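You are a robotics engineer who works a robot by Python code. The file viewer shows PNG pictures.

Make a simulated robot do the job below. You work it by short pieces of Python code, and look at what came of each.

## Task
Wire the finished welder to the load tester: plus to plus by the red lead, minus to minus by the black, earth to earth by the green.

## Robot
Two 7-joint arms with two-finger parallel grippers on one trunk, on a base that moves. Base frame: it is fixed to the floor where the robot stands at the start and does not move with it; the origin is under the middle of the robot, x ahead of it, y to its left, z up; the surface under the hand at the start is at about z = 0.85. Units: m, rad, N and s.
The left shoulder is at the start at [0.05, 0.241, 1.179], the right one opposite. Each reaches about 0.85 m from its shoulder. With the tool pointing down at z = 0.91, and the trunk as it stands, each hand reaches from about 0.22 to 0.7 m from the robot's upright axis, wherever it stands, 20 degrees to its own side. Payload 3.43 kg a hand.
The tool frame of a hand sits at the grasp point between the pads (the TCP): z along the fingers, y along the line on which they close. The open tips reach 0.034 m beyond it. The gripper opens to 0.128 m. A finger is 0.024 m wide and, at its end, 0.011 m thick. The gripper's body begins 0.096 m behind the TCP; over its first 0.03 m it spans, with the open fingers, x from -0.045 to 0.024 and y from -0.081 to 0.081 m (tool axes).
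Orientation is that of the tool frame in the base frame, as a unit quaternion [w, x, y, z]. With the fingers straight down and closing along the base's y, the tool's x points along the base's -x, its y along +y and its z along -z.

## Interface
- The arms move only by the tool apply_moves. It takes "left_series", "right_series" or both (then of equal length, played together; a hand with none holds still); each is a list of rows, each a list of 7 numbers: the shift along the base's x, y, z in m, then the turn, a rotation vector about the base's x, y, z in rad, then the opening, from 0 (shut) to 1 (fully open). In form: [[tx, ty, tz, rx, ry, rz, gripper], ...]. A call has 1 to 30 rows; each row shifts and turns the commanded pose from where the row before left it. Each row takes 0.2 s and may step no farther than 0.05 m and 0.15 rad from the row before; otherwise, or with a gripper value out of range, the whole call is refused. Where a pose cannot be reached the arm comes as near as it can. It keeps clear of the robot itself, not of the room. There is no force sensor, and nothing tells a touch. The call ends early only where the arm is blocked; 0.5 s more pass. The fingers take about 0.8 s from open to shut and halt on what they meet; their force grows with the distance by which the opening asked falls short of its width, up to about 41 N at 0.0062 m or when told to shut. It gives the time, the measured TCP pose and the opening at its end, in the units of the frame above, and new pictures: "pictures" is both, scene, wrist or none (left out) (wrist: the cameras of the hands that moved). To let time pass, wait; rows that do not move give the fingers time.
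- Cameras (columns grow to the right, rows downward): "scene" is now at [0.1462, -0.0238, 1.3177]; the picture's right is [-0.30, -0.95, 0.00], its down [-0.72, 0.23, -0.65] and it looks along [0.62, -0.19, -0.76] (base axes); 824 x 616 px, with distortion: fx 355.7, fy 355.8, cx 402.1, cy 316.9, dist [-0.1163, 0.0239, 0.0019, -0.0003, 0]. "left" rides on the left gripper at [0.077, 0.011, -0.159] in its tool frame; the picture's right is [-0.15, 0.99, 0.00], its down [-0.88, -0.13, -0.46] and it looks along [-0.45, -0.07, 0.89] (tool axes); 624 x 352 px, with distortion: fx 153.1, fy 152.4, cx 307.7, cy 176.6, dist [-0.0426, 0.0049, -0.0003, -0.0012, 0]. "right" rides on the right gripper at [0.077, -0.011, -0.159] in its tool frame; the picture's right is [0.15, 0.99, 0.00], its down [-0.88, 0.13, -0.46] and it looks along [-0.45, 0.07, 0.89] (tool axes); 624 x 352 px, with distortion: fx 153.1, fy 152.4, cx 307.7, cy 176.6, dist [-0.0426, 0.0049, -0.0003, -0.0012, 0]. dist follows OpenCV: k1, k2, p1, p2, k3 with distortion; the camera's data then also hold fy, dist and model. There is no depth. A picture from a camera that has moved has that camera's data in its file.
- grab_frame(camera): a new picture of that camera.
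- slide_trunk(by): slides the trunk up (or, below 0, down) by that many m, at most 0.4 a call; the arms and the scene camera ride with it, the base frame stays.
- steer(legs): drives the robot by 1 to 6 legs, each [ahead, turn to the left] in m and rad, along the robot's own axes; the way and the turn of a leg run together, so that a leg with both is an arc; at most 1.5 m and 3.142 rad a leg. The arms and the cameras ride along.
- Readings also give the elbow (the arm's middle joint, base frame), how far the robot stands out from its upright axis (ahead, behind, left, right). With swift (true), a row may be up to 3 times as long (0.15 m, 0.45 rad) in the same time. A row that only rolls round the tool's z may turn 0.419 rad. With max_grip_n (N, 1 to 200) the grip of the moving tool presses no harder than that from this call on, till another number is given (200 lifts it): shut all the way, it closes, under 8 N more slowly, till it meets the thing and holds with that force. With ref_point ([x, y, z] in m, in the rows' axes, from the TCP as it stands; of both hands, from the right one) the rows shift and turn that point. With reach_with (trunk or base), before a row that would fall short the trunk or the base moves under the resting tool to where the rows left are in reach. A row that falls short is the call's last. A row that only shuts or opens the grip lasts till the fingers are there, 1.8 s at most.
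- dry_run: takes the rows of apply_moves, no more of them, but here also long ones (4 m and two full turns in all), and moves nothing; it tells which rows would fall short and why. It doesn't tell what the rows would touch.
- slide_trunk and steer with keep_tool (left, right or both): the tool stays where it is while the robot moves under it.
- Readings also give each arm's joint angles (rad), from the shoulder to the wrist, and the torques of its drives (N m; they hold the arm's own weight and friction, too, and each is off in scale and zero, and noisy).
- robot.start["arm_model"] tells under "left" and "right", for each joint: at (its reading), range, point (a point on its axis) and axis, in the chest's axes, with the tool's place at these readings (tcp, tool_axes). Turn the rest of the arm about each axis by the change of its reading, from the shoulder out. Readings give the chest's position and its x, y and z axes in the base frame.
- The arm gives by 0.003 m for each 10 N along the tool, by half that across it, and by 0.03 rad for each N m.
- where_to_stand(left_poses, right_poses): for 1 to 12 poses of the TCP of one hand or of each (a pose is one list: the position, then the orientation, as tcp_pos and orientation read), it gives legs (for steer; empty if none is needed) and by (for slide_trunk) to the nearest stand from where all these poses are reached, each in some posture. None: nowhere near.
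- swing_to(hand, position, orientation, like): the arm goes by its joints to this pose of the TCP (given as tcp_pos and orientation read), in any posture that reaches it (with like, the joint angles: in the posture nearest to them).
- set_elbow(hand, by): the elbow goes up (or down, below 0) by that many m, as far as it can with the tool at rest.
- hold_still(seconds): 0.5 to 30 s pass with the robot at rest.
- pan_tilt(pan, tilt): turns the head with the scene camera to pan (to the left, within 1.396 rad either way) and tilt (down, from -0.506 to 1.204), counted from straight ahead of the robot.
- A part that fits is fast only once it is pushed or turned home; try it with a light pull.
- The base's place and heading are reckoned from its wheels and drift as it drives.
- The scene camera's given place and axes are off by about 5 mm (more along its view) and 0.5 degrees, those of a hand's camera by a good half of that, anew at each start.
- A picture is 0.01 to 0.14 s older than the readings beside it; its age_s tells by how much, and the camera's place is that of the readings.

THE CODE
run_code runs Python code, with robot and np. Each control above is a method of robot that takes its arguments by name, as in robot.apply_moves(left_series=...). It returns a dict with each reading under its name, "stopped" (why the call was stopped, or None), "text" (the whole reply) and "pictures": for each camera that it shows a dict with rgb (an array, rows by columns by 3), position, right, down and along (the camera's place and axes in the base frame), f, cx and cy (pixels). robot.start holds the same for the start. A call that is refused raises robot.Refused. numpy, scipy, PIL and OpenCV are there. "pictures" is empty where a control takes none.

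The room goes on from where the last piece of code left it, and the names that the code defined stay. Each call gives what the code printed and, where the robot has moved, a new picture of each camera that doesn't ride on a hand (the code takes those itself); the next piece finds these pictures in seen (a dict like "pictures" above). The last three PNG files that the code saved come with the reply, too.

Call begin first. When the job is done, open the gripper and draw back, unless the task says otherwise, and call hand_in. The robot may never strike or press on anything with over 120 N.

Request:
begin()

```text
The code runs in /workdir/runs/start0.
time: 0.0
left_tcp_pos: [0.2923, 0.0843, 1.1861]
left_orientation: [0.0, 0.0, 1.0, 0.0]
left_opening: 0.1281
left_joint angles: [1.909, 0.417, -1.066, 1.941, -0.997, 2.011, -1.403]
left_joint torques: [8.62, 0.33, 2.99, -2.36, -0.03, 0.02, 0.03]
left_elbow: [0.3191, 0.3496, 1.2852]
right_tcp_pos: [0.3233, -0.1861, 1.1865]
right_orientation: [-0.001, 0.001, 1.0, 0.001]
right_opening: 0.1282
right_joint angles: [2.009, 0.78, -1.218, 1.974, -0.972, 2.011, -1.751]
right_joint torques: [9.51, -2.21, 6.21, -3.08, -0.01, -0.05, 0.01]
right_elbow: [0.259, -0.4465, 1.2849]
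trunk travel left (down, up): [-0.35, 0.051]
robot x, y, heading: [0.0, 0.0035, -0.002]
stands out: [0.385, 0.28, 0.417, 0.513]
chest position: [0.0002, 0.0005, 1.1788]
chest axes: [[1.0, 0.0, 0.0], [0.0, 1.0, 0.0], [0.0, 0.0, 1.0]]
head pan, tilt: [-0.304, 0.862]
at 0 s; pictures: scene
```

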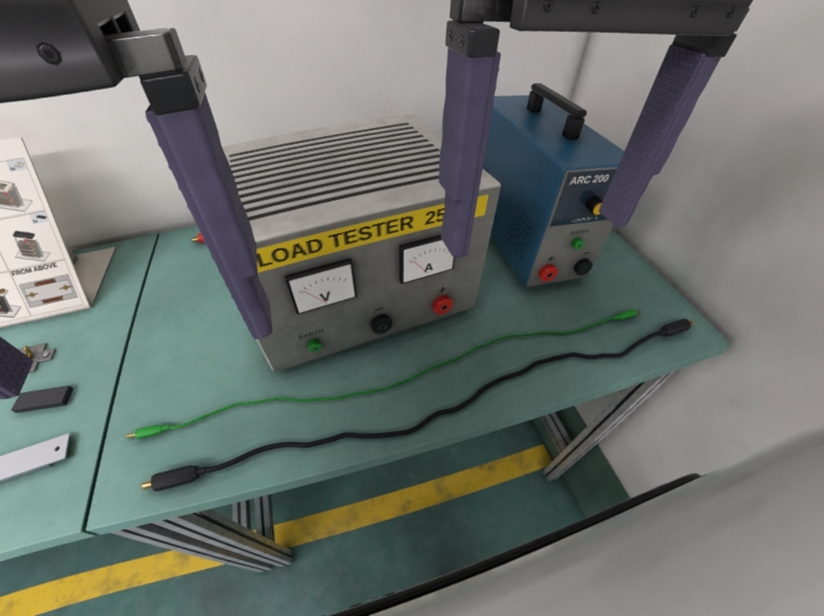

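```python
from PIL import Image
import cv2, json
print(robot.start.keys())
print(robot.start['arm_model'])
def save(p,name,scale=1):
    im=Image.fromarray(p['rgb'])
    if scale!=1: im=im.resize((int(im.width*scale),int(im.height*scale)),Image.LANCZOS)
    im.save(name)
for c in ['left','right','scene']:
    r=robot.grab_frame(camera=c)
    p=r['pictures'][c]
    print({k:v for k,v in p.items() if k!='rgb'})
    save(p,c+'.png',2)
```

```text
dict_keys(['stopped', 'text', 'time', 'left_tcp_pos', 'left_orientation', 'left_opening', 'left_joint angles', 'left_joint torques', 'left_elbow', 'right_tcp_pos', 'right_orientation', 'right_opening', 'right_joint angles', 'right_joint torques', 'right_elbow', 'trunk travel left (down, up)', 'robot x, y, heading', 'stands out', 'chest position', 'chest axes', 'head pan, tilt', 'pictures', 'arm_model'])
{'left': {'at': [1.91009, 0.41696, -1.0657, 1.94098, -0.99693, 2.00992, -1.40359], 'range': [[-1.15192, 2.96706], [-0.40143, 2.56563], [-2.56563, 2.56563], [0.03491, 2.51327], [-2.86234, 2.86234], [-2.00713, 2.00713], [-3.00197, 3.00197]], 'point': [[0.05, 0.1768, 0.0], [0.05, 0.2412, 0.0], [0.1302, 0.2788, 0.0283], [0.3208, 0.3507, 0.1058], [0.3236, 0.2668, 0.1565], [0.2929, 0.0847, 0.2432], [0.2929, 0.0847, 0.1882]], 'axis': [[0.0, -1.0, 0.0], [-0.3328, 0.0, 0.943], [-0.8622, -0.405, -0.3042], [0.476, -0.4425, -0.76], [0.1505, 0.8924, -0.4253], [0.9861, -0.1663, 0.0], [0.0, 0.0001, 1.0]], 'slides': [False, False, False, False, False, False, False], 'tcp': [0.2929, 0.0847, 0.0072], 'tool_axes': [[-1.0, -0.0001, 0.0], [-0.0001, 1.0, -0.0001], [0.0, -0.0001, -1.0]]}, 'right': {'at': [2.00818, 0.77981, -1.21876, 1.97414, -0.97285, 2.00992, -1.75057], 'range': [[-1.15192, 2.96706], [-0.40143, 2.56563], [-2.56563, 2.56563], [0.03491, 2.51327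], [-2.86234, 2.86234], [-2.00713, 2.00713], [-3.00197, 3.00197]], 'point': [[0.05, -0.1767, 0.0], [0.05, -0.2411, 0.0], [0.1099, -0.3065, 0.028], [0.2587, -0.4458, 0.1052], [0.2897, -0.3681, 0.1563], [0.323, -0.1865, 0.2432], [0.323, -0.1865, 0.1882]], 'axis': [[0.0, -1.0, 0.0], [0.4235, 0.0, -0.9059], [0.6441, -0.7032, 0.3011], [-0.6172, -0.2451, 0.7477], [0.1629, 0.8899, 0.4262], [-0.9837, 0.1801, -0.0001], [0.0003, 0.001, -1.0]], 'slides': [False, False, False, False, False, False, False], 'tcp': [0.323, -0.1863, 0.0072], 'tool_axes': [[-1.0, 0.0012, -0.0003], [0.0012, 1.0, 0.001], [0.0003, 0.001, -1.0]]}}
{'position': array([0.2146, 0.0966, 1.344 ]), 'right': array([1.463e-01, 9.892e-01, 8.000e-04]), 'down': array([ 0.88  , -0.1305,  0.4567]), 'along': array([ 0.4519, -0.0661, -0.8896]), 'f': 153.1, 'cx': 307.7, 'cy': 176.6, 'fy': 152.4, 'dist': array([-0.0426,  0.0049, -0.0003, -0.0012,  0.    ]), 'model': 'radial', 'age_s': 0.031}
{'position': array([ 0.2461, -0.1988,  1.3461]), 'right': array([-0.1452,  0.9894,  0.0022]), 'down': array([0.8804, 0.1282, 0.4566]), 'along': array([ 0.4515,  0.0683, -0.8896]), 'f': 153.1, 'cx': 307.7, 'cy': 176.6, 'fy': 152.4, 'dist': array([-0.0426,  0.0049, -0.0003, -0.0012,  0.    ]), 'model': 'radial', 'age_s': 0.055}
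{'position': array([ 0.1462, -0.0238,  1.3177]), 'right': array([-0.2984, -0.9544,  0.    ]), 'down': array([-0.7244,  0.2265, -0.6512]), 'along': array([ 0.6215, -0.1943, -0.7589]), 'f': 355.7, 'cx': 402.1, 'cy': 316.9, 'fy': 355.8, 'dist': array([-0.1163,  0.0239,  0.0019, -0.0003,  0.    ]), 'model': 'radial', 'age_s': 0.025}
at 0 s; pictures: left.png, right.png, scene.png
```

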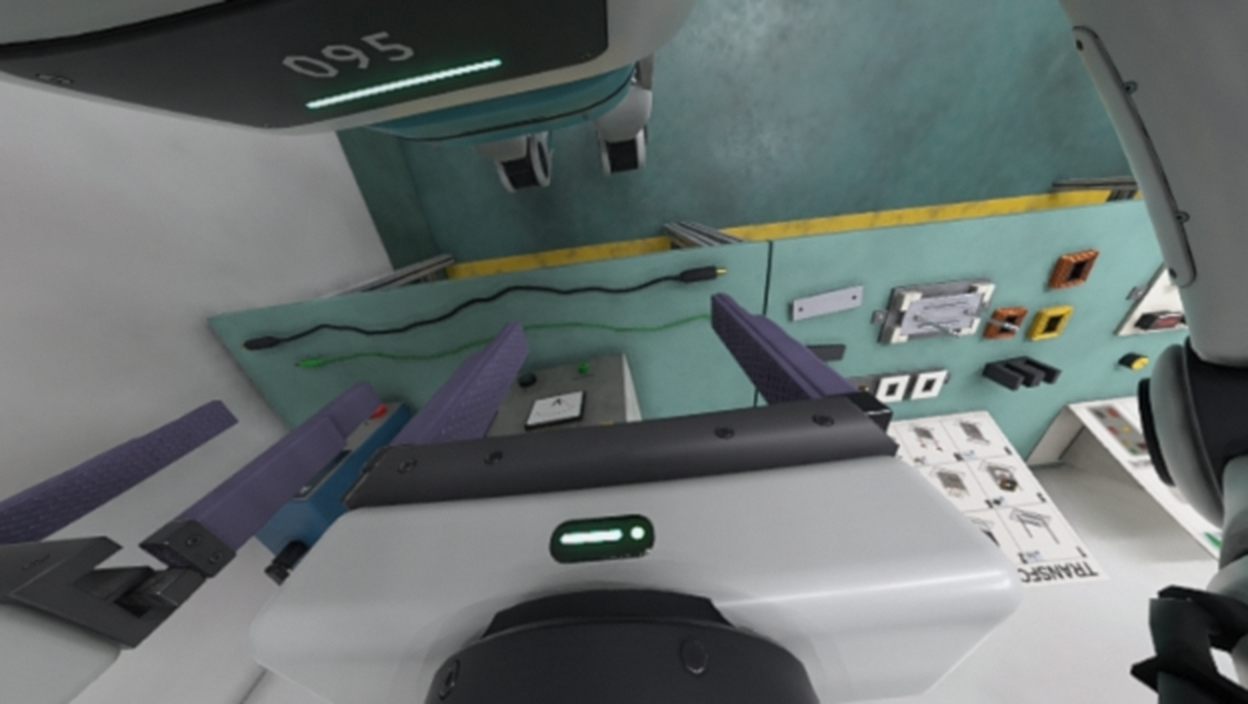

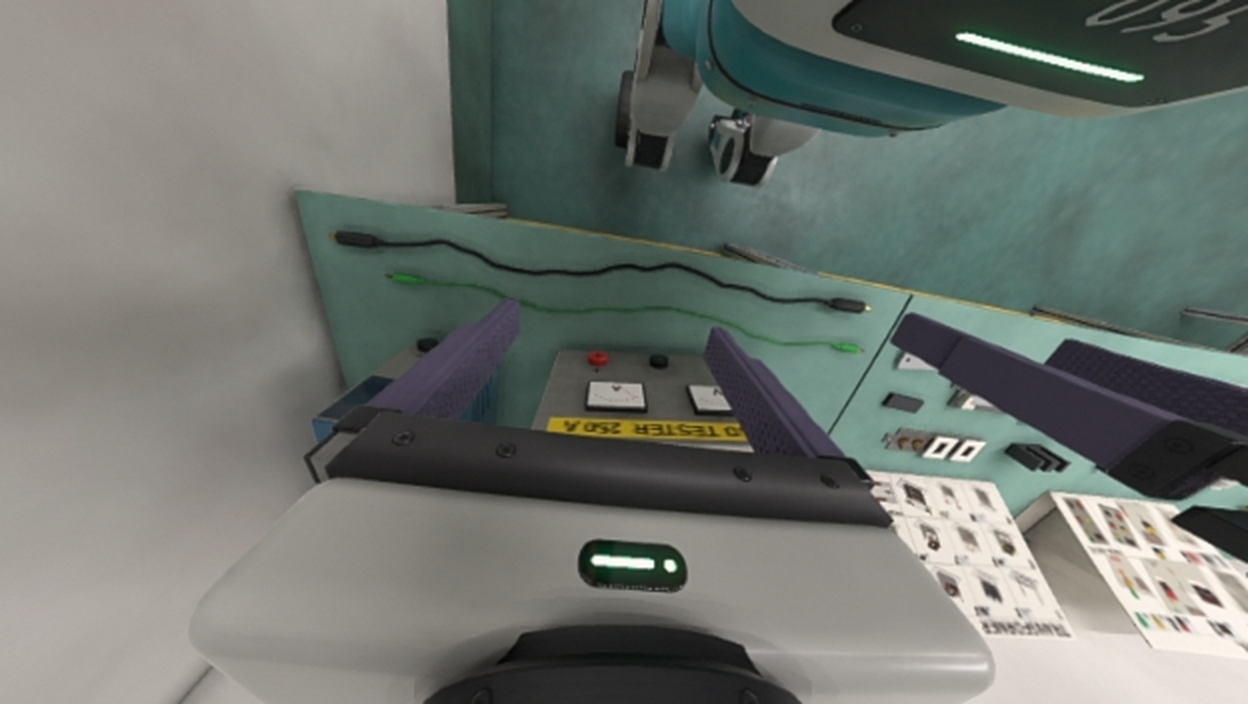

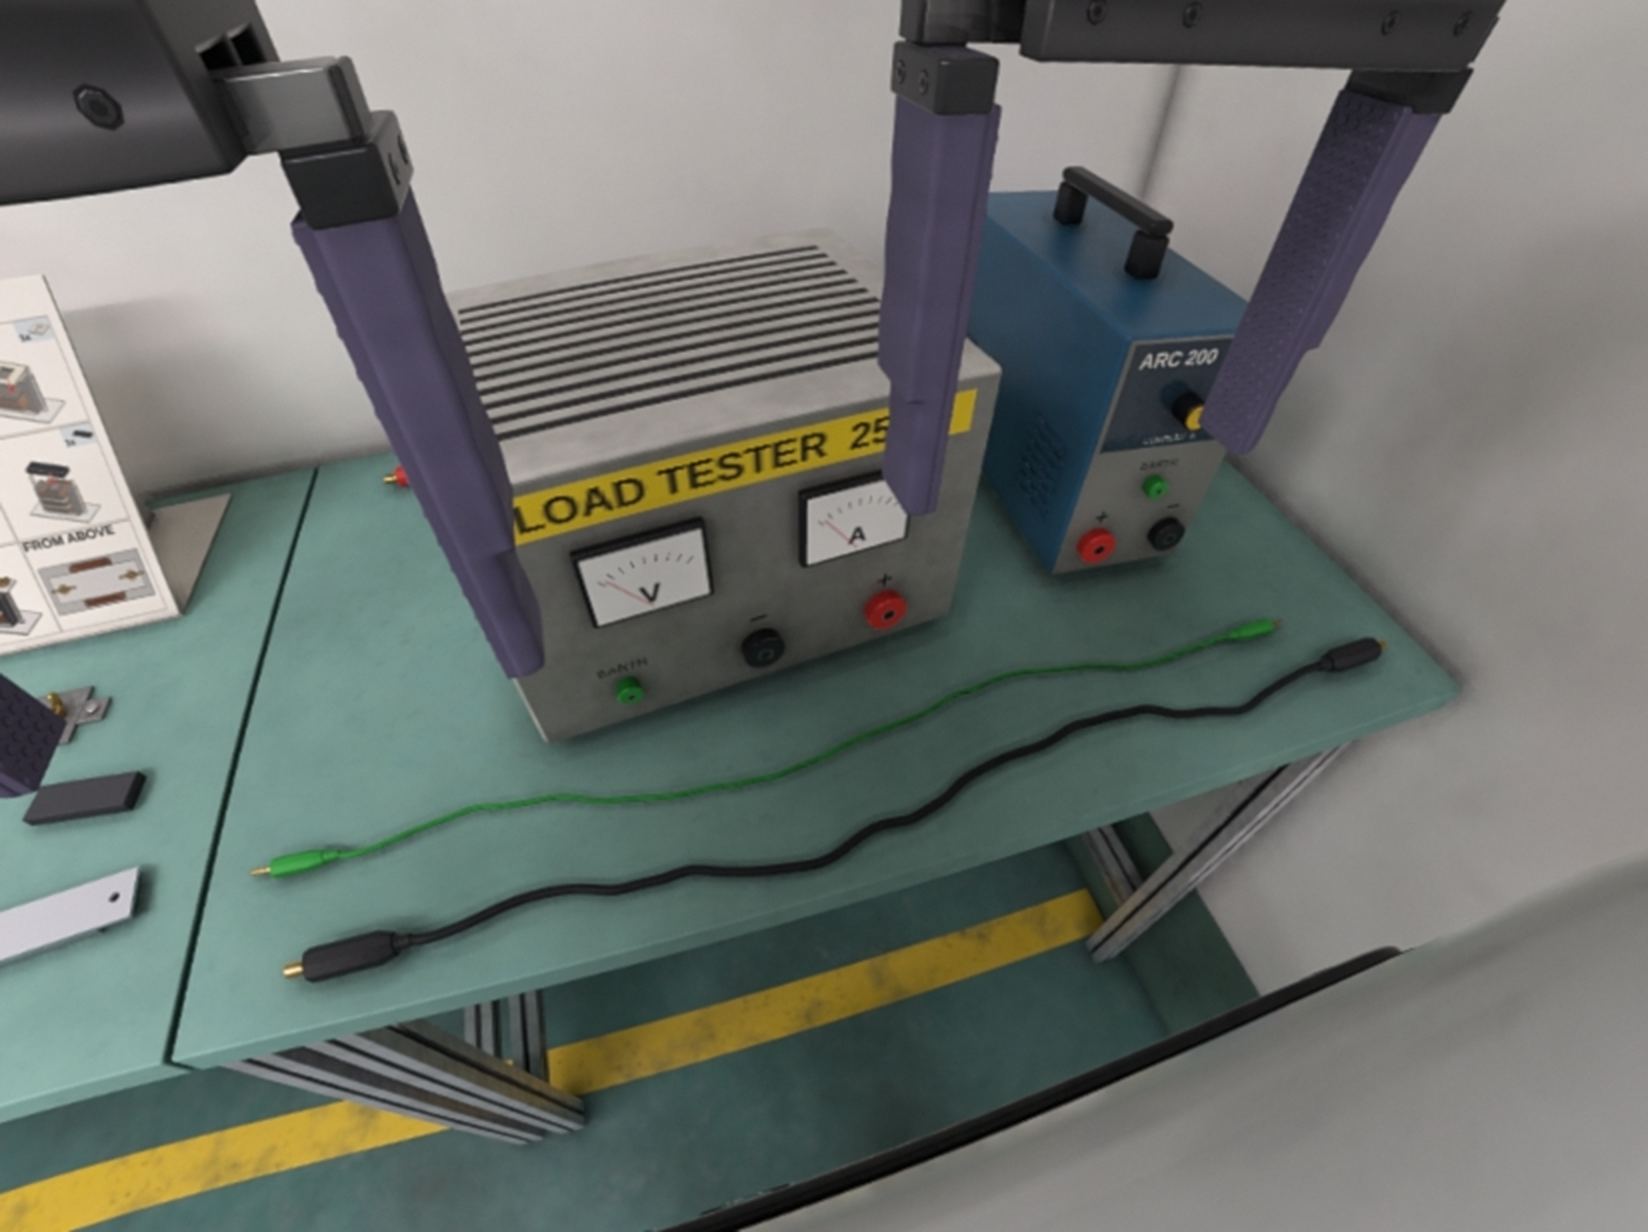

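```python
from scipy.spatial.transform import Rotation as Rot
np.set_printoptions(precision=4,suppress=True,linewidth=150)
def KD(p):
    return np.array([[p['f'],0,p['cx']],[0,p.get('fy',p['f']),p['cy']],[0,0,1.]]),np.array(p['dist'],float)
def CR(p): return np.stack([p['right'],p['down'],p['along']],1)
def ray(p,u,v):
    K,D=KD(p)
    x=cv2.undistortPointsIter(np.array([[[u,v]]],float),K,D,None,None,(3,100,1e-9))[0,0]
    d=CR(p)@np.array([x[0],x[1],1.]); return np.array(p['position'],float),d/np.linalg.norm(d)
def onz(p,u,v,z):
    o,d=ray(p,u,v); return o+d*(z-o[2])/d[2]
def onplane(p,u,v,p0,n):
    o,d=ray(p,u,v); return o+d*np.dot(np.array(p0)-o,n)/np.dot(d,n)
def proj(p,X):
    K,D=KD(p); X=np.atleast_2d(np.array(X,float))
    c=(X-p['position'])@CR(p)
    return cv2.projectPoints(c,np.zeros(3),np.zeros(3),K,D)[0].reshape(-1,2)
def tri(obs):
    A=np.zeros((3,3));b=np.zeros(3);rs=[]
    for p,u,v in obs:
        o,d=ray(p,u,v);M=np.eye(3)-np.outer(d,d);A+=M;b+=M@o;rs.append((o,d))
    X=np.linalg.solve(A,b)
    return X,[float(np.linalg.norm(np.cross(X-o,d))) for o,d in rs]
def grab(c): return robot.grab_frame(camera=c)['pictures'][c]
def crop(p,box,name,s=4,grid=0):
    im=Image.fromarray(p['rgb']).crop(box); im=im.resize((im.width*s,im.height*s),Image.BICUBIC)
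    if grid:
        from PIL import ImageDraw
        d=ImageDraw.Draw(im)
        for x in range((box[0]//grid+1)*grid,box[2],grid):
            X=(x-box[0]+.5)*s; d.line([(X,0),(X,8)],fill=(255,255,0)); d.text((X+2,8),str(x),fill=(255,255,0))
        for y in range((box[1]//grid+1)*grid,box[3],grid):
            Y=(y-box[1]+.5)*s; d.line([(0,Y),(8,Y)],fill=(255,255,0)); d.text((10,Y-5),str(y),fill=(255,255,0))
    im.save(name)
S0=grab('scene');L0=grab('left');R0=grab('right')
for n,(u,v) in dict(gL_tip=(126,436),gL_end=(165,428),bL_tip=(142,486),bL_end=(203,470),gR_tip=(640,312),gR_end=(612,318),bR_tip=(692,323),bR_end=(660,332),red=(193,239),
  tabFL=(87,531),tabFR=(731,343),tabBL=(158,234),tFL=(274,371),tFR=(476,307),wFL=(527,288),wFR=(583,278)).items():
    print(n,onz(S0,u,v,0.85))
print(tri([(S0,142,486),(R0,436,154),(L0,363,136)]))
print(tri([(S0,692,323),(R0,165,118),(L0,121,173)]))
print(tri([(S0,731,343),(R0,147,95),(L0,104,159)]))
print('red sock',tri([(S0,444,306),(R0,298.5,178.5)]))
print('blk sock',tri([(S0,382,326),(R0,329.5,180),(L0,264,190)]))
```

```text
gL_tip [0.4335 0.3015 0.85  ]
gL_end [0.4309 0.2439 0.85  ]
bL_tip [0.3534 0.2681 0.85  ]
bL_end [0.3542 0.1863 0.85  ]
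gR_tip [ 0.4098 -0.5683  0.85  ]
gR_end [ 0.4144 -0.5042  0.85  ]
bR_tip [ 0.3562 -0.6513  0.85  ]
bR_end [ 0.3594 -0.5712  0.85  ]
red [0.8932 0.2387 0.85  ]
tabFL [0.3136 0.3327 0.85  ]
tabFR [ 0.2956 -0.6895  0.85  ]
tabBL [0.9462 0.3266 0.85  ]
tFL [0.483  0.0797 0.85  ]
tFR [ 0.5121 -0.2764  0.85  ]
wFL [ 0.5277 -0.391   0.85  ]
wFR [ 0.5196 -0.5166  0.85  ]
(array([0.3407, 0.2504, 0.8739]), [0.0027374071558044703, 0.0017231322943805462, 0.0013529719426143517])
(array([ 0.3486, -0.6219,  0.8647]), [0.005861589810692255, 0.005443081493412671, 0.006374157621967791])
(array([ 0.2916, -0.6709,  0.8526]), [0.008615145600501384, 0.00428634313030527, 0.009171601107759868])
red sock (array([ 0.4744, -0.1935,  0.9186]), [0.00045295813931870994, 0.0004529581393186533])
blk sock (array([ 0.4707, -0.0927,  0.9061]), [0.004087140981907286, 0.0007447302813435898, 0.004708156211093818])
at 0 s; pictures: none, as the robot has not moved
```

```python
ST={'r':robot.start}
GR={'left':1.0,'right':1.0}
def q2R(q): return Rot.from_quat([q[1],q[2],q[3],q[0]]).as_matrix()
def R2q(R):
    q=Rot.from_matrix(R).as_quat(); return [float(q[3]),float(q[0]),float(q[1]),float(q[2])]
def upd(r):
    ST['r']=r
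    if r.get('stopped'): print('STOPPED:',r['stopped'])
    return r
def pose(h):
    r=ST['r']; return np.array(r[h+'_tcp_pos'],float),q2R(r[h+'_orientation'])
def TR(yaw=0,tilt=0):
    # tool leaning: yaw = heading (deg) of the tool's -x side; tilt = deg from straight down toward that heading
    t=np.radians(tilt)
    R=np.array([[-np.cos(t),0,np.sin(t)],[0,1,0],[-np.sin(t),0,-np.cos(t)]])
    return Rot.from_euler('z',yaw,degrees=True).as_matrix()@R
def mkrows(p0,R0,p1,R1,g,step=0.04,rstep=0.12,nmin=1):
    dp=np.array(p1)-p0; rv=Rot.from_matrix(R1@R0.T).as_rotvec()
    n=max(nmin,int(np.ceil(np.linalg.norm(dp)/step)),int(np.ceil(np.linalg.norm(rv)/rstep)))
    return [[*map(float,dp/n),*map(float,rv/n),float(g)] for i in range(n)]
def play(h,rows,**kw):
    r=None
    for i in range(0,len(rows),30):
        r=upd(robot.apply_moves(**{h+'_series':rows[i:i+30]},**kw))
        if r.get('stopped'): break
    return r
def go(h,p=None,R=None,g=None,step=0.04,rstep=0.12,v=True,**kw):
    p0,R0=pose(h)
    if p is None:p=p0
    if R is None:R=R0
    if g is not None: GR[h]=g
    r=play(h,mkrows(p0,R0,p,R,GR[h],step,rstep),**kw)
    p2,R2=pose(h)
    if v: print(h,'at',p2,'err',p2-p,'rot err',np.degrees(Rot.from_matrix(R2@R.T).as_rotvec()),'open',r[h+'_opening'])
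    return r
def dry(h,way):
    p0,R0=pose(h);rows=[]
    for p,R in way:
        rows.append([*map(float,np.array(p)-p0),*map(float,Rot.from_matrix(R@R0.T).as_rotvec()),GR[h]]);p0,R0=np.array(p),R
    return robot.dry_run(**{h+'_series':rows})['text']
def show():
    r=ST['r']
    for k in r:
        if k not in('text','pictures','arm_model','chest axes'): print(k,r[k])
print(dry('left',[([0.35,0.38,1.2],TR(0,0))]))
print(dry('right',[([0.2,-0.42,1.25],TR(0,0))]))
go('left',[0.35,0.38,1.2],TR(0,0))
show()
```

```text
every row is in reach
right hand would fall short: row 1 (row 1: joint 1, 6 at its end (1 is at the shoulder); short by 0.124 m and 0.0 rad; another posture of the arm reaches the last pose; with reach_with the robot looks for a place from which the rows are in reach)
left at [0.3494 0.3802 1.2004] err [-0.0006  0.0002  0.0004] rot err [-0.1146  0.      0.    ] open 0.1281
stopped None
time 2.2
left_tcp_pos [0.3494, 0.3802, 1.2004]
left_orientation [0.0, 0.0, 1.0, -0.001]
left_opening 0.1281
left_joint angles [2.674, 1.159, -2.068, 1.758, -1.054, 2.012, -2.534]
left_joint torques [5.47, -5.46, 3.52, -1.81, -0.11, -0.06, 0.11]
left_elbow [0.1236, 0.5173, 1.2998]
right_tcp_pos [0.3233, -0.1863, 1.1866]
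right_orientation [-0.001, 0.001, 1.0, 0.001]
right_opening 0.1282
right_joint angles [2.011, 0.778, -1.218, 1.972, -0.972, 2.012, -1.751]
right_joint torques [9.72, -2.24, 5.83, -2.88, 0.0, -0.06, -0.01]
right_elbow [0.2582, -0.4476, 1.2848]
left joints allow a turn about the tool's z of [0.349, -5.585]
trunk travel left (down, up) [-0.35, 0.051]
robot x, y, heading [0.0, 0.0035, -0.002]
stands out [0.399, 0.28, 0.586, 0.512]
chest position [-0.0006, -0.001, 1.1773]
head pan, tilt [-0.304, 0.862]
at 2 s; pictures: scene
```

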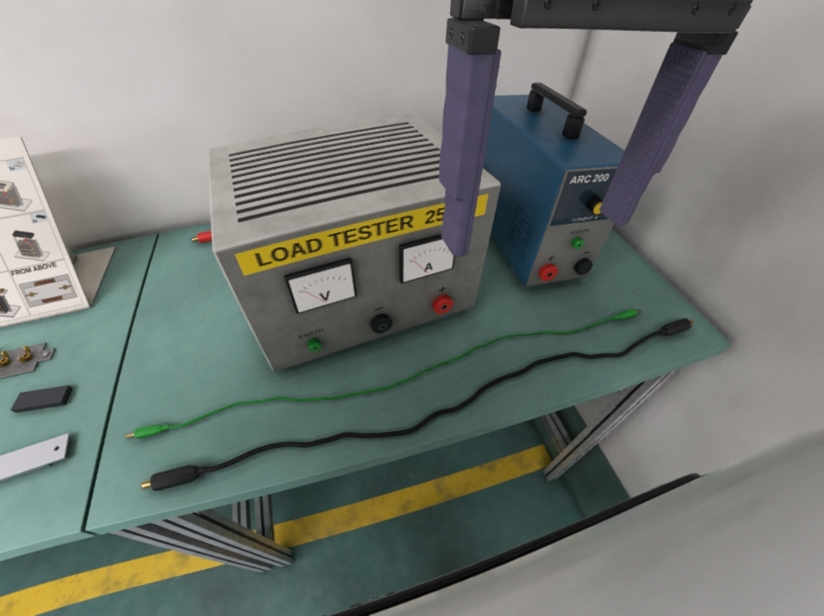

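```python
print(dry('left',[([0.55,0.3,1.2],TR(0,25)),([0.76,0.22,1.15],TR(-40,35))]))
print(dry('right',[([0.3,-0.42,1.2],TR(0,10))]))
```

```text
left hand would fall short: row 2 (row 2: joint 7 at its end (1 is at the shoulder); short by 0.114 m and 0.349 rad; no clear posture reaches the last pose from here; it does with the base 0.1 m ahead and 0.0 to the left; it does with the tool turned by [0.332, -0.279, 0.297] rad about the base axes; with reach_with the robot looks for a place from which the rows are in reach)
right hand would fall short: row 1 (row 1: joint 1, 6 at its end (1 is at the shoulder); short by 0.043 m and 0.035 rad; another posture of the arm reaches the last pose; with reach_with the robot looks for a place from which the rows are in reach)
at 2 s; pictures: scene
```

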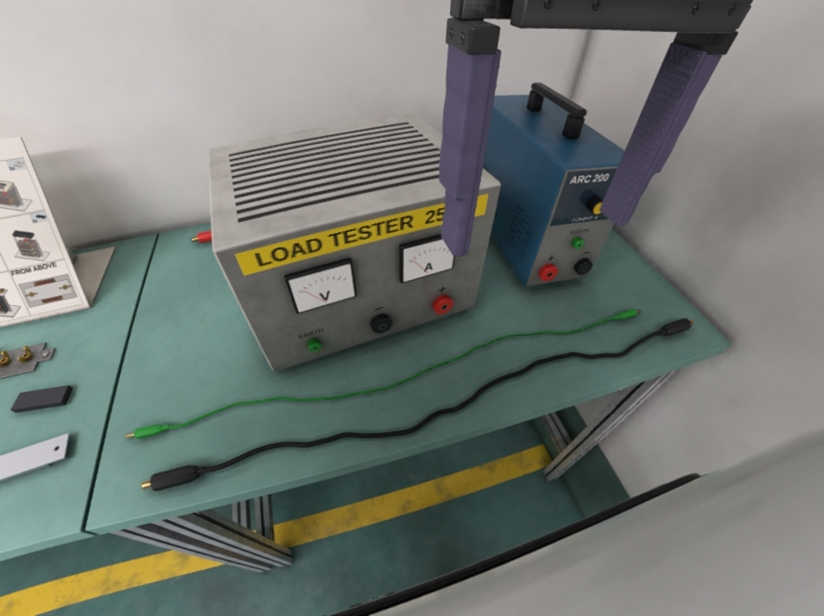

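```python
from scipy.optimize import least_squares
AM=robot.start['arm_model']
def fk(h,q,chest=None,pts=False):
    m=AM[h];R=np.eye(3);t=np.zeros(3);P=[]
    for i in range(7):
        a=np.array(m['axis'][i]);a=a/np.linalg.norm(a);pt=np.array(m['point'][i])
        P.append(R@pt+t)
        Ri=Rot.from_rotvec(a*(q[i]-m['at'][i])).as_matrix();ti=pt-Ri@pt
        t=R@ti+t;R=R@Ri
    c=np.array(ST['r']['chest position']) if chest is None else np.array(chest)
    CA=np.array(ST['r']['chest axes']).T
    p=CA@(R@np.array(m['tcp'])+t)+c;Rt=CA@R@np.array(m['tool_axes']).T
    if pts: return p,Rt,np.array([CA@x+c for x in P])
    return p,Rt
def ik(h,p,R,q0=None,chest=None,n=12,seed=0):
    rg=np.array(AM[h]['range']);lo=rg[:,0]+.05;hi=rg[:,1]-.05;rng=np.random.default_rng(seed);out=[]
    mid=(lo+hi)/2;w=(hi-lo)/2
    for k in range(n):
        s=np.clip(q0,lo+1e-3,hi-1e-3) if (q0 is not None and k==0) else rng.uniform(lo,hi)
        def f(q):
            pp,RR=fk(h,q,chest)
            return np.r_[(pp-p)*10,Rot.from_matrix(RR@R.T).as_rotvec()*2,0.02*((q-mid)/w)**3]
        r=least_squares(f,s,bounds=(lo,hi),max_nfev=60)
        pp,RR,P=fk(h,r.x,chest,True)
        e=np.linalg.norm(pp-p);er=np.linalg.norm(Rot.from_matrix(RR@R.T).as_rotvec())
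        out.append((round(e+0.2*er,3),float(np.min(np.minimum(r.x-rg[:,0],rg[:,1]-r.x))),r.x,P[3]))
    out.sort(key=lambda o:(o[0],-o[1]))
    return out
for h in ['left','right']:
    print(fk(h,ST['r'][h+'_joint angles']),pose(h))
print(dry('left',[([0.55,0.3,1.2],TR(0,25)),([0.72,0.26,1.15],TR(0,40))]))
print(dry('right',[([0.36,-0.42,1.2],TR(0,20))]))
```

```text
(array([0.3501, 0.3784, 1.1997]), array([[-1.    ,  0.0016,  0.0005],
       [ 0.0016,  1.    , -0.0024],
       [-0.0005, -0.0024, -1.    ]])) (array([0.3494, 0.3802, 1.2004]), array([[-1.   ,  0.   ,  0.   ],
       [ 0.   ,  1.   , -0.002],
       [-0.   , -0.002, -1.   ]]))
(array([ 0.3224, -0.1872,  1.1857]), array([[-1.    ,  0.0001,  0.0021],
       [ 0.0001,  1.    ,  0.0002],
       [-0.0021,  0.0002, -1.    ]])) (array([ 0.3233, -0.1863,  1.1866]), array([[-1.   ,  0.002, -0.002],
       [ 0.002,  1.   ,  0.002],
       [ 0.002,  0.002, -1.   ]]))
every row is in reach
every row is in reach
at 2 s; pictures: scene
```

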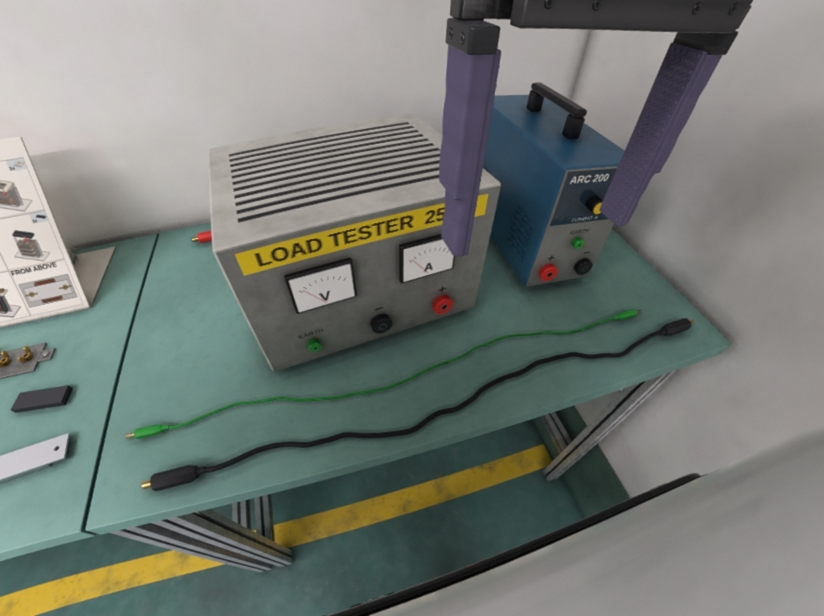

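```python
go('left',[0.55,0.3,1.2],TR(0,25))
go('left',[0.72,0.26,1.15],TR(0,40))
L1=grab('left');save(L1,'left.png',2)
show()
```

```text
left at [0.5519 0.3023 1.1983] err [ 0.0019  0.0023 -0.0017] rot err [ 0.1366  0.1785 -0.087 ] open 0.1281
left at [0.7183 0.2574 1.1513] err [-0.0017 -0.0026  0.0013] rot err [ 0.0392  0.1219 -0.1077] open 0.1281
stopped None
time 5.5
left_tcp_pos [0.7183, 0.2574, 1.1513]
left_orientation [0.341, 0.001, 0.94, 0.0]
left_opening 0.1281
left_joint angles [2.091, 0.527, -2.026, 1.107, -1.459, 1.016, -2.56]
left_joint torques [12.47, -0.71, 3.42, -2.65, -0.39, -0.79, 0.04]
left_elbow [0.295, 0.382, 1.3071]
right_tcp_pos [0.3233, -0.186, 1.1865]
right_orientation [0.0, 0.001, 1.0, 0.001]
right_opening 0.1282
right_joint angles [2.011, 0.778, -1.218, 1.972, -0.972, 2.012, -1.751]
right_joint torques [9.17, -1.55, 5.97, -3.43, 0.08, -0.05, -0.01]
right_elbow [0.2605, -0.444, 1.2835]
left joints allow a turn about the tool's z of [0.349, -5.585]
trunk travel left (down, up) [-0.35, 0.051]
robot x, y, heading [0.0, 0.0035, -0.002]
stands out [0.75, 0.28, 0.453, 0.512]
chest position [-0.0009, -0.0005, 1.177]
head pan, tilt [-0.304, 0.862]
at 5 s; pictures: scene, left.png
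```

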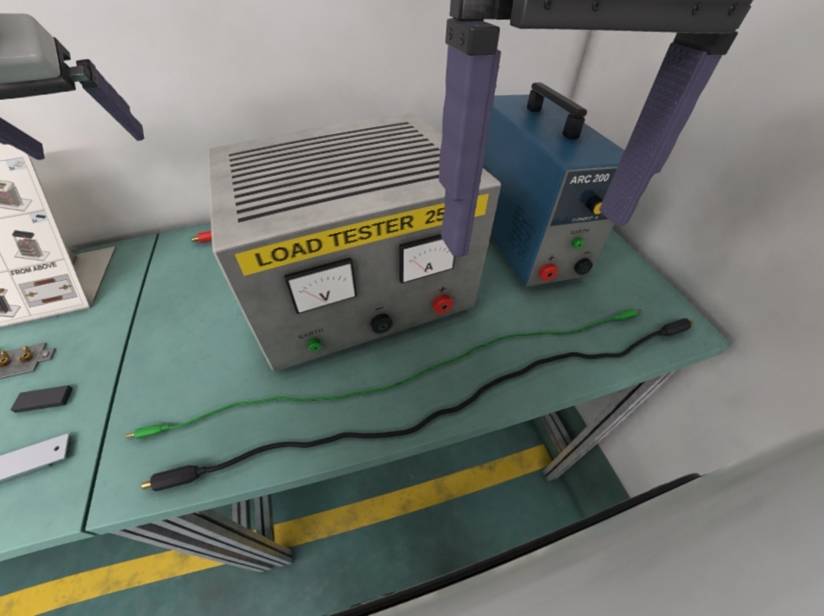

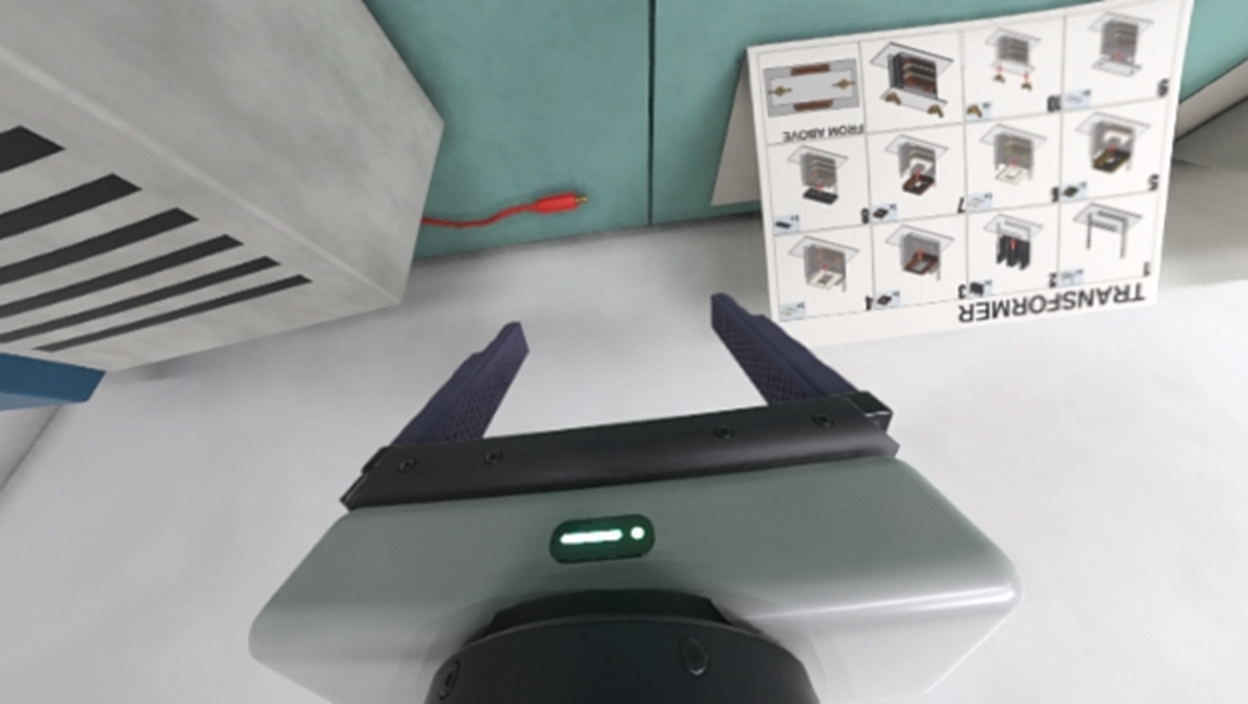

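```python
S1=grab('scene')
print('red tip',tri([(S1,192.5,239.5),(L1,293.5,100)]))
print('red end',onz(L1,266,104,0.862))
print('tester back-left bottom',onz(L1,221.5,62,0.855))
print('tester back-left top',tri([(S1,210.5,148.5),(L1,200,150.5)]))
print('table back seam',tri([(S1,158,234),(L1,325,112)]), onz(L1,325,112,0.85))
print('sign bottom right',tri([(S1,89,306),(L1,374,23)]))
print('sign top right',tri([(S1,22,138),(L1,391,174)]))
print('sign back', tri([(S1,116,247),(L1,355.5,102)]))
print('tester BR top',tri([(S1,414,115),(L1,52,186)]))
for n,(u,v) in dict(FLtop=(217,253),FRtop=(500,186),BRtop=(414,115)).items(): print(n,onz(S1,u,v,1.09))
crop(S1,(230,240,730,500),'a.png',3,20)
crop(S1,(110,400,230,510),'b.png',8,10)
```

```text
red tip (array([0.8489, 0.2277, 0.8726]), [0.0037315184229700267, 0.003731518422970079])
red end [0.8518 0.152  0.862 ]
tester back-left bottom [0.7331 0.0964 0.855 ]
tester back-left top (array([0.7301, 0.0995, 1.0926]), [0.007575646999648745, 0.007575646999648647])
table back seam (array([0.9115, 0.3133, 0.8677]), [0.002168658963263386, 0.0021686589632632087]) [0.9267 0.317  0.85  ]
sign bottom right (array([0.7051, 0.4051, 0.877 ]), [9.660295758467453e-05, 9.660295758464178e-05])
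sign top right (array([0.8381, 0.4001, 1.1261]), [0.007924090481816796, 0.007924090481817022])
sign back (array([0.8838, 0.3986, 0.8752]), [0.0027139567369249004, 0.0027139567369251316])
tester BR top (array([ 0.7577, -0.2364,  1.0923]), [0.004644784957832928, 0.004644784957833417])
FLtop [0.473  0.0753 1.09  ]
FRtop [ 0.5052 -0.2671  1.09  ]
BRtop [ 0.7777 -0.2435  1.09  ]
at 5 s; pictures: a.png, b.png
```

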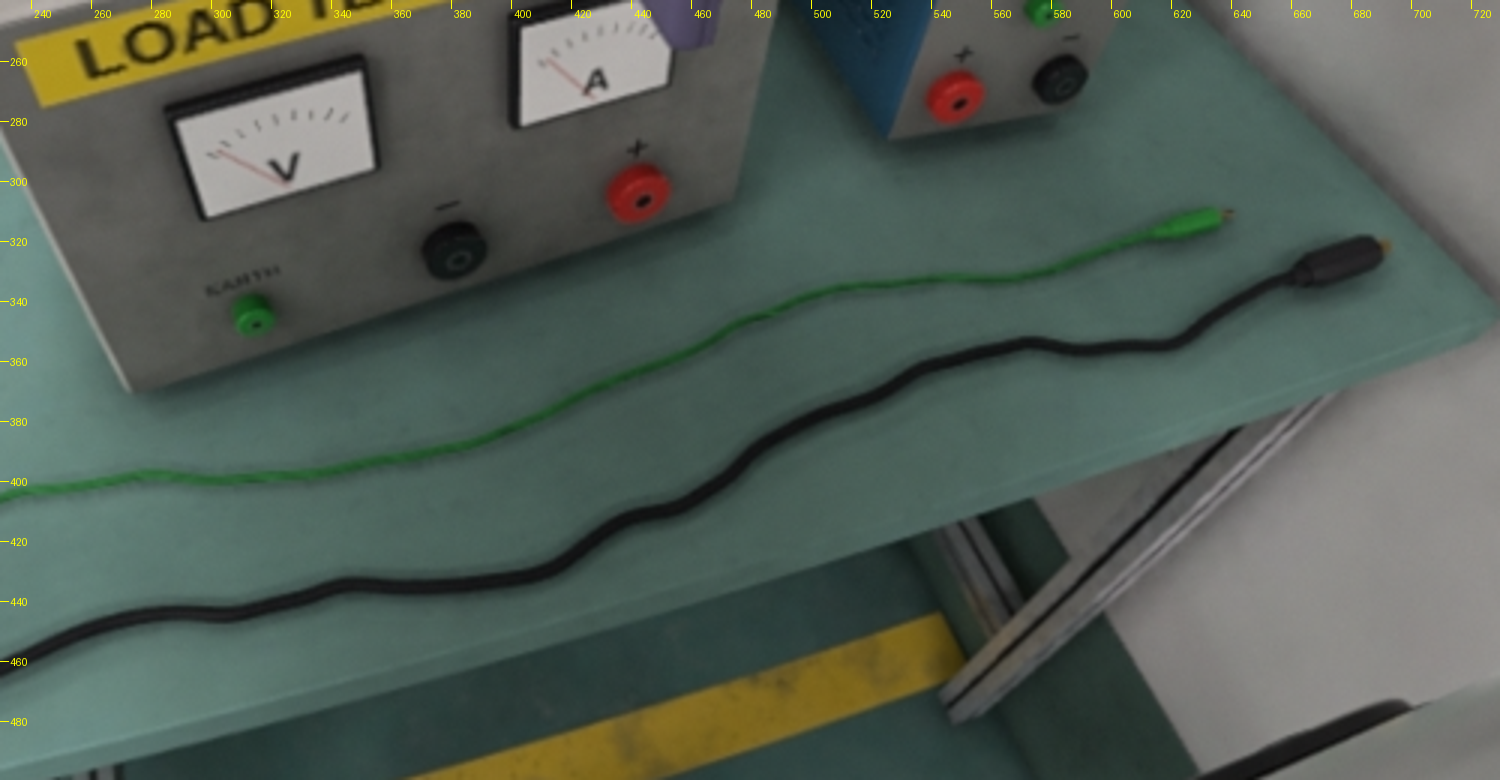

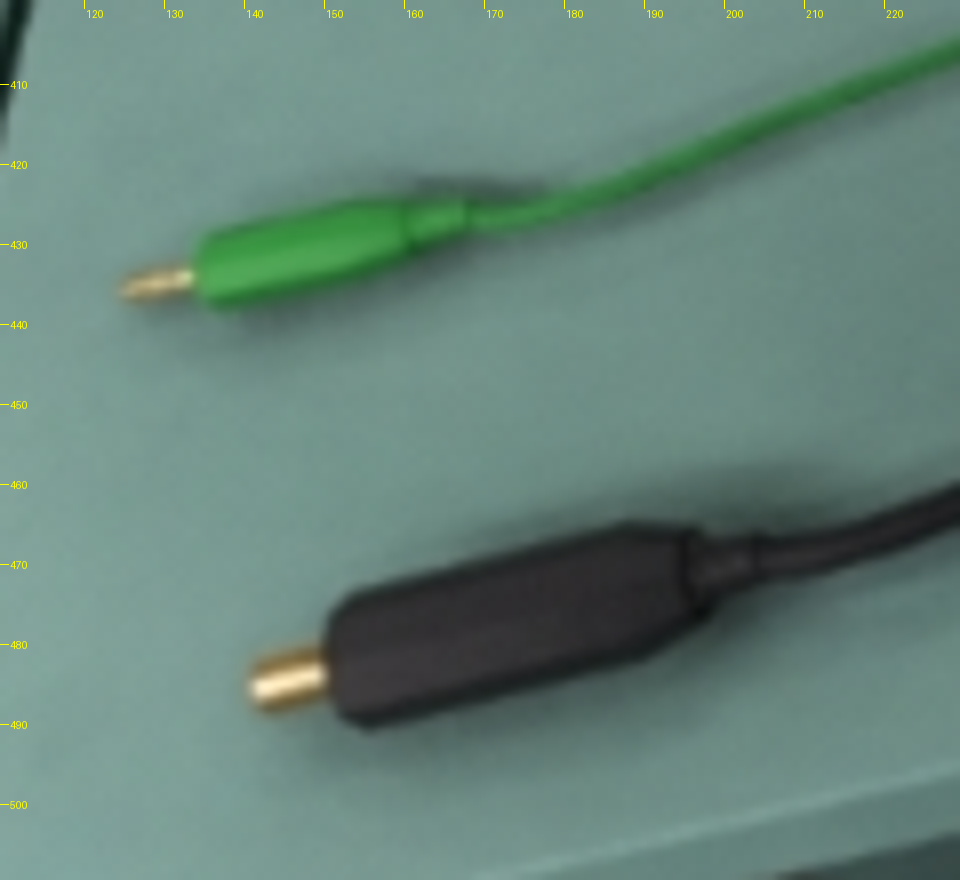

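```python
for n,(u,v) in dict(legA=(263,571),legB=(292,563),legC=(290,549),legR=(548,481),legR2=(543,472),stripe=(400,520),wallfloor=(628,498)).items(): print(n,onz(S0,u,v,0.0))
print('wheels',onz(R0,325,82,0.1),onz(R0,378,90,0.1),onz(L0,262,94,0.1),onz(L0,312,85,0.1))
print(tri([(R0,325,82),(L0,262,94)]),tri([(R0,378,90),(L0,312,85)]))
for R_ in [TR(0,40),TR(90,0),TR(90,20),Rot.from_euler('y',-25,degrees=True).as_matrix()@TR(90,0),Rot.from_euler('y',-40,degrees=True).as_matrix()@TR(90,0)]:
    r=robot.where_to_stand(left_poses=[[0.85,0.19,0.895]+R2q(R_)])
    print(r['text'])
r=upd(robot.pan_tilt(pan=0.0,tilt=1.204))
```

```text
legA [0.3459 0.3756 0.    ]
legB [0.3445 0.2821 0.    ]
legC [0.3868 0.2826 0.    ]
legR [ 0.3247 -0.6315  0.    ]
legR2 [ 0.3594 -0.6305  0.    ]
stripe [ 0.3709 -0.0868  0.    ]
wallfloor [ 0.1697 -0.8798  0.    ]
wheels [ 0.1182 -0.0913  0.1   ] [0.107  0.2973 0.1   ] [ 0.1312 -0.2235  0.1   ] [0.1287 0.1415 0.1   ]
(array([ 0.1573, -0.1245,  0.4845]), [0.0003277449636543944, 0.00032774496365440143]) (array([0.1568, 0.1257, 0.5313]), [0.0016538273540043012, 0.0016538273540042427])
legs: [[0.075, 0.0], [0.0, -0.524]]
by: 0.0
legs: [[0.0, 0.785], [0.1061, 0.0], [0.0, -1.833]]
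by: 0.0
legs: [[0.075, 0.0], [0.0, -1.047]]
by: 0.0
legs: [[0.075, 0.0], [0.0, -1.047]]
by: 0.0
legs: [[0.075, 0.0], [0.0, -0.524]]
by: 0.0
at 7 s; pictures: scene
```

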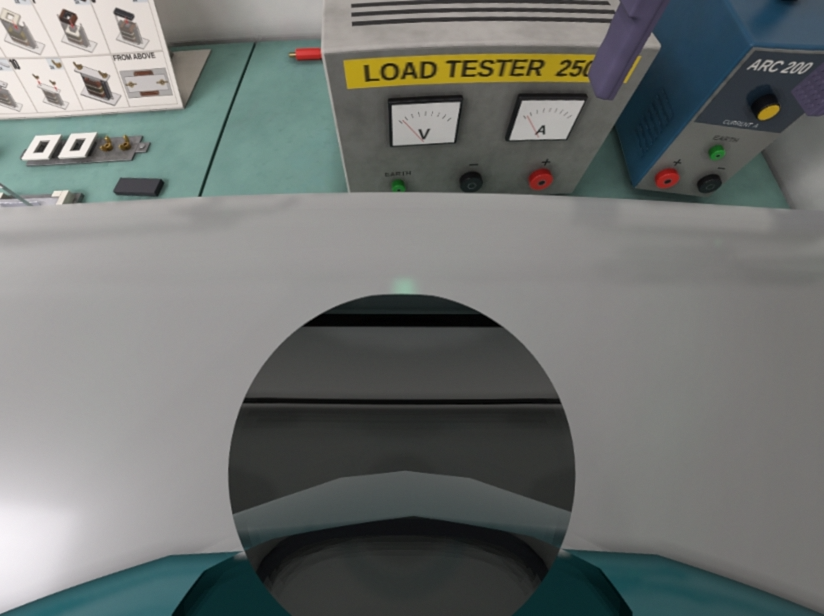

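```python
r=upd(robot.pan_tilt(pan=0.0,tilt=0.75))
S2=r['pictures']['scene']
for u,v in [(250,71),(262,94),(200,66)]: print('L0',onz(L0,u,v,0.85),onz(L0,u,v,0.5))
# gripper body in tool frame
def toolcam(h):
    s=1 if h=='left' else -1
    p,R=pose(h);c=grab(h)
    return dict(c,position=R.T@(c['position']-p),right=R.T@c['right'],down=R.T@c['down'],along=R.T@c['along'])
TL=toolcam('left');print(TL['position'],TL['right'],TL['down'],TL['along'])
for u,v in [(125,320),(510,293),(175,255),(448,228),(171,249),(449,223)]: print(u,v,onplane(TL,u,v,[0.024,0,0],[1,0,0]))
for u,v in [(260,161),(264,175),(356,147),(356,162)]: print('tip',onplane(TL,u,v,[0,0,0.034],[0,0,1]))
print('corner wall',onplane(S0,587,35,[0.93,0,0],[1,0,0]),onplane(S0,575,90,[0.93,0,0],[1,0,0]))
def ikb(h,p,R,bx=0,by=0,hd=0,dz=0,**k):
    # IK with the base at (bx,by,hd)
    Rb=Rot.from_euler('z',hd,degrees=True).as_matrix()
    CA=np.array(ST['r']['chest axes']).T
    pl=Rb.T@(np.array(p)-[bx,by,0]);Rl=Rb.T@R
    o=ik(h,CA@pl,CA@Rl,chest=[0,0,1.178+dz],**k)
    return [(e,round(m,2),q,Rb@CA.T@el+[bx,by,0]) for e,m,q,el in o]
for b in [(0.1,0,0),(0.08,0,-30),(0.08,0,-45)]:
  for yaw,t in [(-45,35),(-60,30),(-70,25)]:
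    o=ikb('left',[0.85,0.19,0.895],TR(yaw,t),*b,n=6)
    print(b,yaw,t,o[0])
```

```text
L0 [ 0.1213 -0.0477  0.85  ] [ 0.0552 -0.15    0.5   ]
L0 [ 0.1815 -0.0305  0.85  ] [ 0.158  -0.1206  0.5   ]
L0 [ 0.0869 -0.1795  0.85  ] [-0.0035 -0.3752  0.5   ]
[ 0.0775  0.0112 -0.1579] [-0.1461  0.9893  0.0005] [-0.8786 -0.1295 -0.4597] [-0.4548 -0.0677  0.8881]
125 320 [ 0.024  -0.0566 -0.1386]
510 293 [ 0.024   0.0591 -0.1386]
175 255 [ 0.024  -0.058  -0.1147]
448 228 [ 0.024   0.0605 -0.1149]
171 249 [ 0.024  -0.0632 -0.1111]
449 223 [ 0.024   0.0628 -0.1125]
tip [ 0.012  -0.0634  0.034 ]
tip [-0.0093 -0.0639  0.034 ]
tip [0.0128 0.0645 0.034 ]
tip [-0.0083  0.0644  0.034 ]
corner wall [ 0.93   -0.7061  1.1874] [ 0.93   -0.7169  1.068 ]
(0.1, 0, 0) -45 35 (np.float64(0.001), 0.16, array([ 1.398 ,  0.1627, -1.3004,  0.19  , -1.3605,  1.031 ,  2.2157]), array([0.4554, 0.2723, 1.1301]))
(0.1, 0, 0) -60 30 (np.float64(0.035), 0.1, array([ 1.4005,  0.1273, -0.9645,  0.1341, -1.697 ,  1.1523,  1.9767]), array([0.4571, 0.2642, 1.1367]))
(0.1, 0, 0) -70 25 (np.float64(0.056), 0.1, array([ 1.4854, -0.0012,  2.0697,  0.1349, -1.6085, -1.1932, -1.4276]), array([0.4581, 0.2583, 1.142 ]))
(0.08, 0, -30) -45 35 (np.float64(0.0), 0.56, array([ 1.5608,  0.1572,  1.87  ,  1.1866, -1.0484, -1.3554, -1.7512]), array([0.5401, 0.0906, 1.169 ]))
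(0.08, 0, -30) -60 30 (np.float64(0.0), 0.77, array([ 1.3687,  1.1676, -1.5416,  0.9299, -1.1277,  1.0421,  2.2306]), array([0.5015, 0.3554, 1.1504]))
(0.08, 0, -30) -70 25 (np.float64(0.0), 0.69, array([ 1.3343,  1.0427, -1.3871,  0.7236, -1.2436,  1.2541,  2.0341]), array([0.5194, 0.3226, 1.1409]))
(0.08, 0, -45) -45 35 (np.float64(0.0), 0.57, array([ 1.6007,  0.4602,  1.8879,  1.3566, -1.0719, -1.4375, -1.9347]), array([0.5858, 0.0541, 1.1798]))
(0.08, 0, -45) -60 30 (np.float64(0.0), 0.72, array([-0.3348,  1.3268,  0.4335,  1.1428, -1.429 ,  1.1928,  2.2837]), array([0.4966, 0.3528, 1.1089]))
(0.08, 0, -45) -70 25 (np.float64(0.0), 0.85, array([ 0.7476,  1.5287, -0.9559,  0.9988, -1.0888,  1.1572,  2.037 ]), array([0.5246, 0.3336, 1.1642]))
at 8 s; pictures: scene
```

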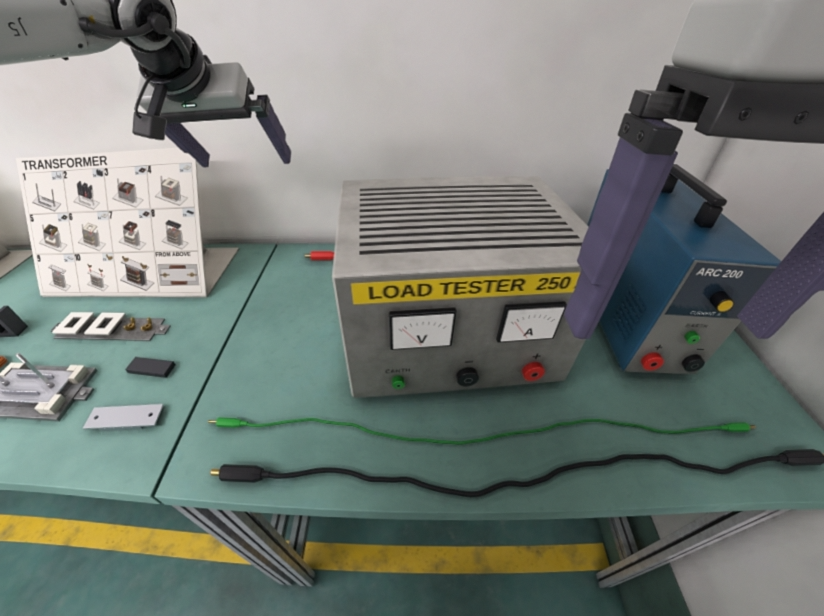

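```python
go('left',[0.5,0.33,1.22],TR(0,25))
r=upd(robot.steer(legs=[[0.08,0.0],[0.0,-0.55]]))
show();print(r['chest axes'])
```

```text
left at [0.5002 0.3309 1.2162] err [ 0.0002  0.0009 -0.0038] rot err [-0.0871 -0.6542 -0.1367] open 0.1281
stopped None
time 12.7
left_tcp_pos [0.6777, 0.0219, 1.2167]
left_orientation [0.212, 0.263, 0.939, -0.06]
left_opening 0.1281
left_joint angles [2.525, 0.981, -2.021, 1.67, -1.299, 1.529, -2.524]
left_joint torques [7.35, -4.3, 3.95, -2.98, -0.28, -0.51, 0.05]
left_elbow [0.4736, 0.3318, 1.3231]
right_tcp_pos [0.2592, -0.3272, 1.1863]
right_orientation [0.0, 0.27, 0.963, 0.001]
right_opening 0.1282
right_joint angles [2.009, 0.778, -1.218, 1.97, -0.974, 2.012, -1.752]
right_joint torques [9.2, -2.07, 6.03, -3.39, 0.01, -0.05, 0.0]
right_elbow [0.0678, -0.5156, 1.2839]
trunk travel left (down, up) [-0.349, 0.052]
robot x, y, heading [0.0812, 0.0002, -0.548]
stands out [0.526, 0.28, 0.559, 0.513]
chest position [0.0796, -0.0003, 1.1775]
head pan, tilt [0.002, 0.749]
[[0.8551, -0.5185, -0.0001], [0.5185, 0.8551, 0.0002], [0.0, -0.0002, 1.0]]
at 13 s; pictures: scene
```

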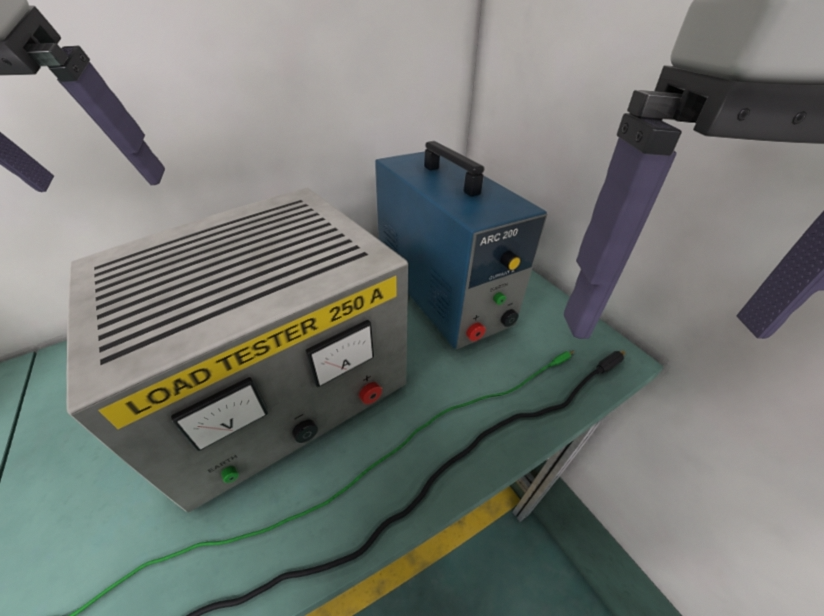

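```python
def roll(h,ang):
    p,R=pose(h);n=int(np.ceil(abs(ang)/0.35));z=R[:,2]
    return play(h,[[0,0,0,*map(float,z*ang/n),GR[h]]]*n)
go('left',[0.62,0.2,1.22],TR(-30,20))
print(ST['r']['left_joint angles'])
roll('left',-5.0)
print(pose('left'),ST['r']['left_joint angles'])
print(dry('left',[([0.72,0.22,1.2],TR(-70,25)),([0.80,0.23,1.05],TR(-70,25)),([0.85,0.19,0.895],TR(-70,25))]))
print(dry('left',[([0.72,0.22,1.2],TR(-90,15)),([0.80,0.23,1.05],TR(-90,15)),([0.85,0.19,0.895],TR(-90,15))]))
```

```text
left at [0.6219 0.2002 1.2181] err [ 0.0019  0.0002 -0.0019] rot err [-0.0383 -0.2807 -0.2563] open 0.1281
[2.74, 1.428, -1.916, 1.822, -1.346, 1.993, -2.704]
(array([0.6207, 0.1998, 1.2186]), array([[ 0.2447,  0.9212,  0.3025],
       [ 0.9649, -0.2005, -0.1697],
       [-0.0957,  0.3334, -0.9379]])) [2.587, 1.431, -1.745, 1.826, -1.361, 2.016, 2.311]
every row is in reach
every row is in reach
at 18 s; pictures: scene
```

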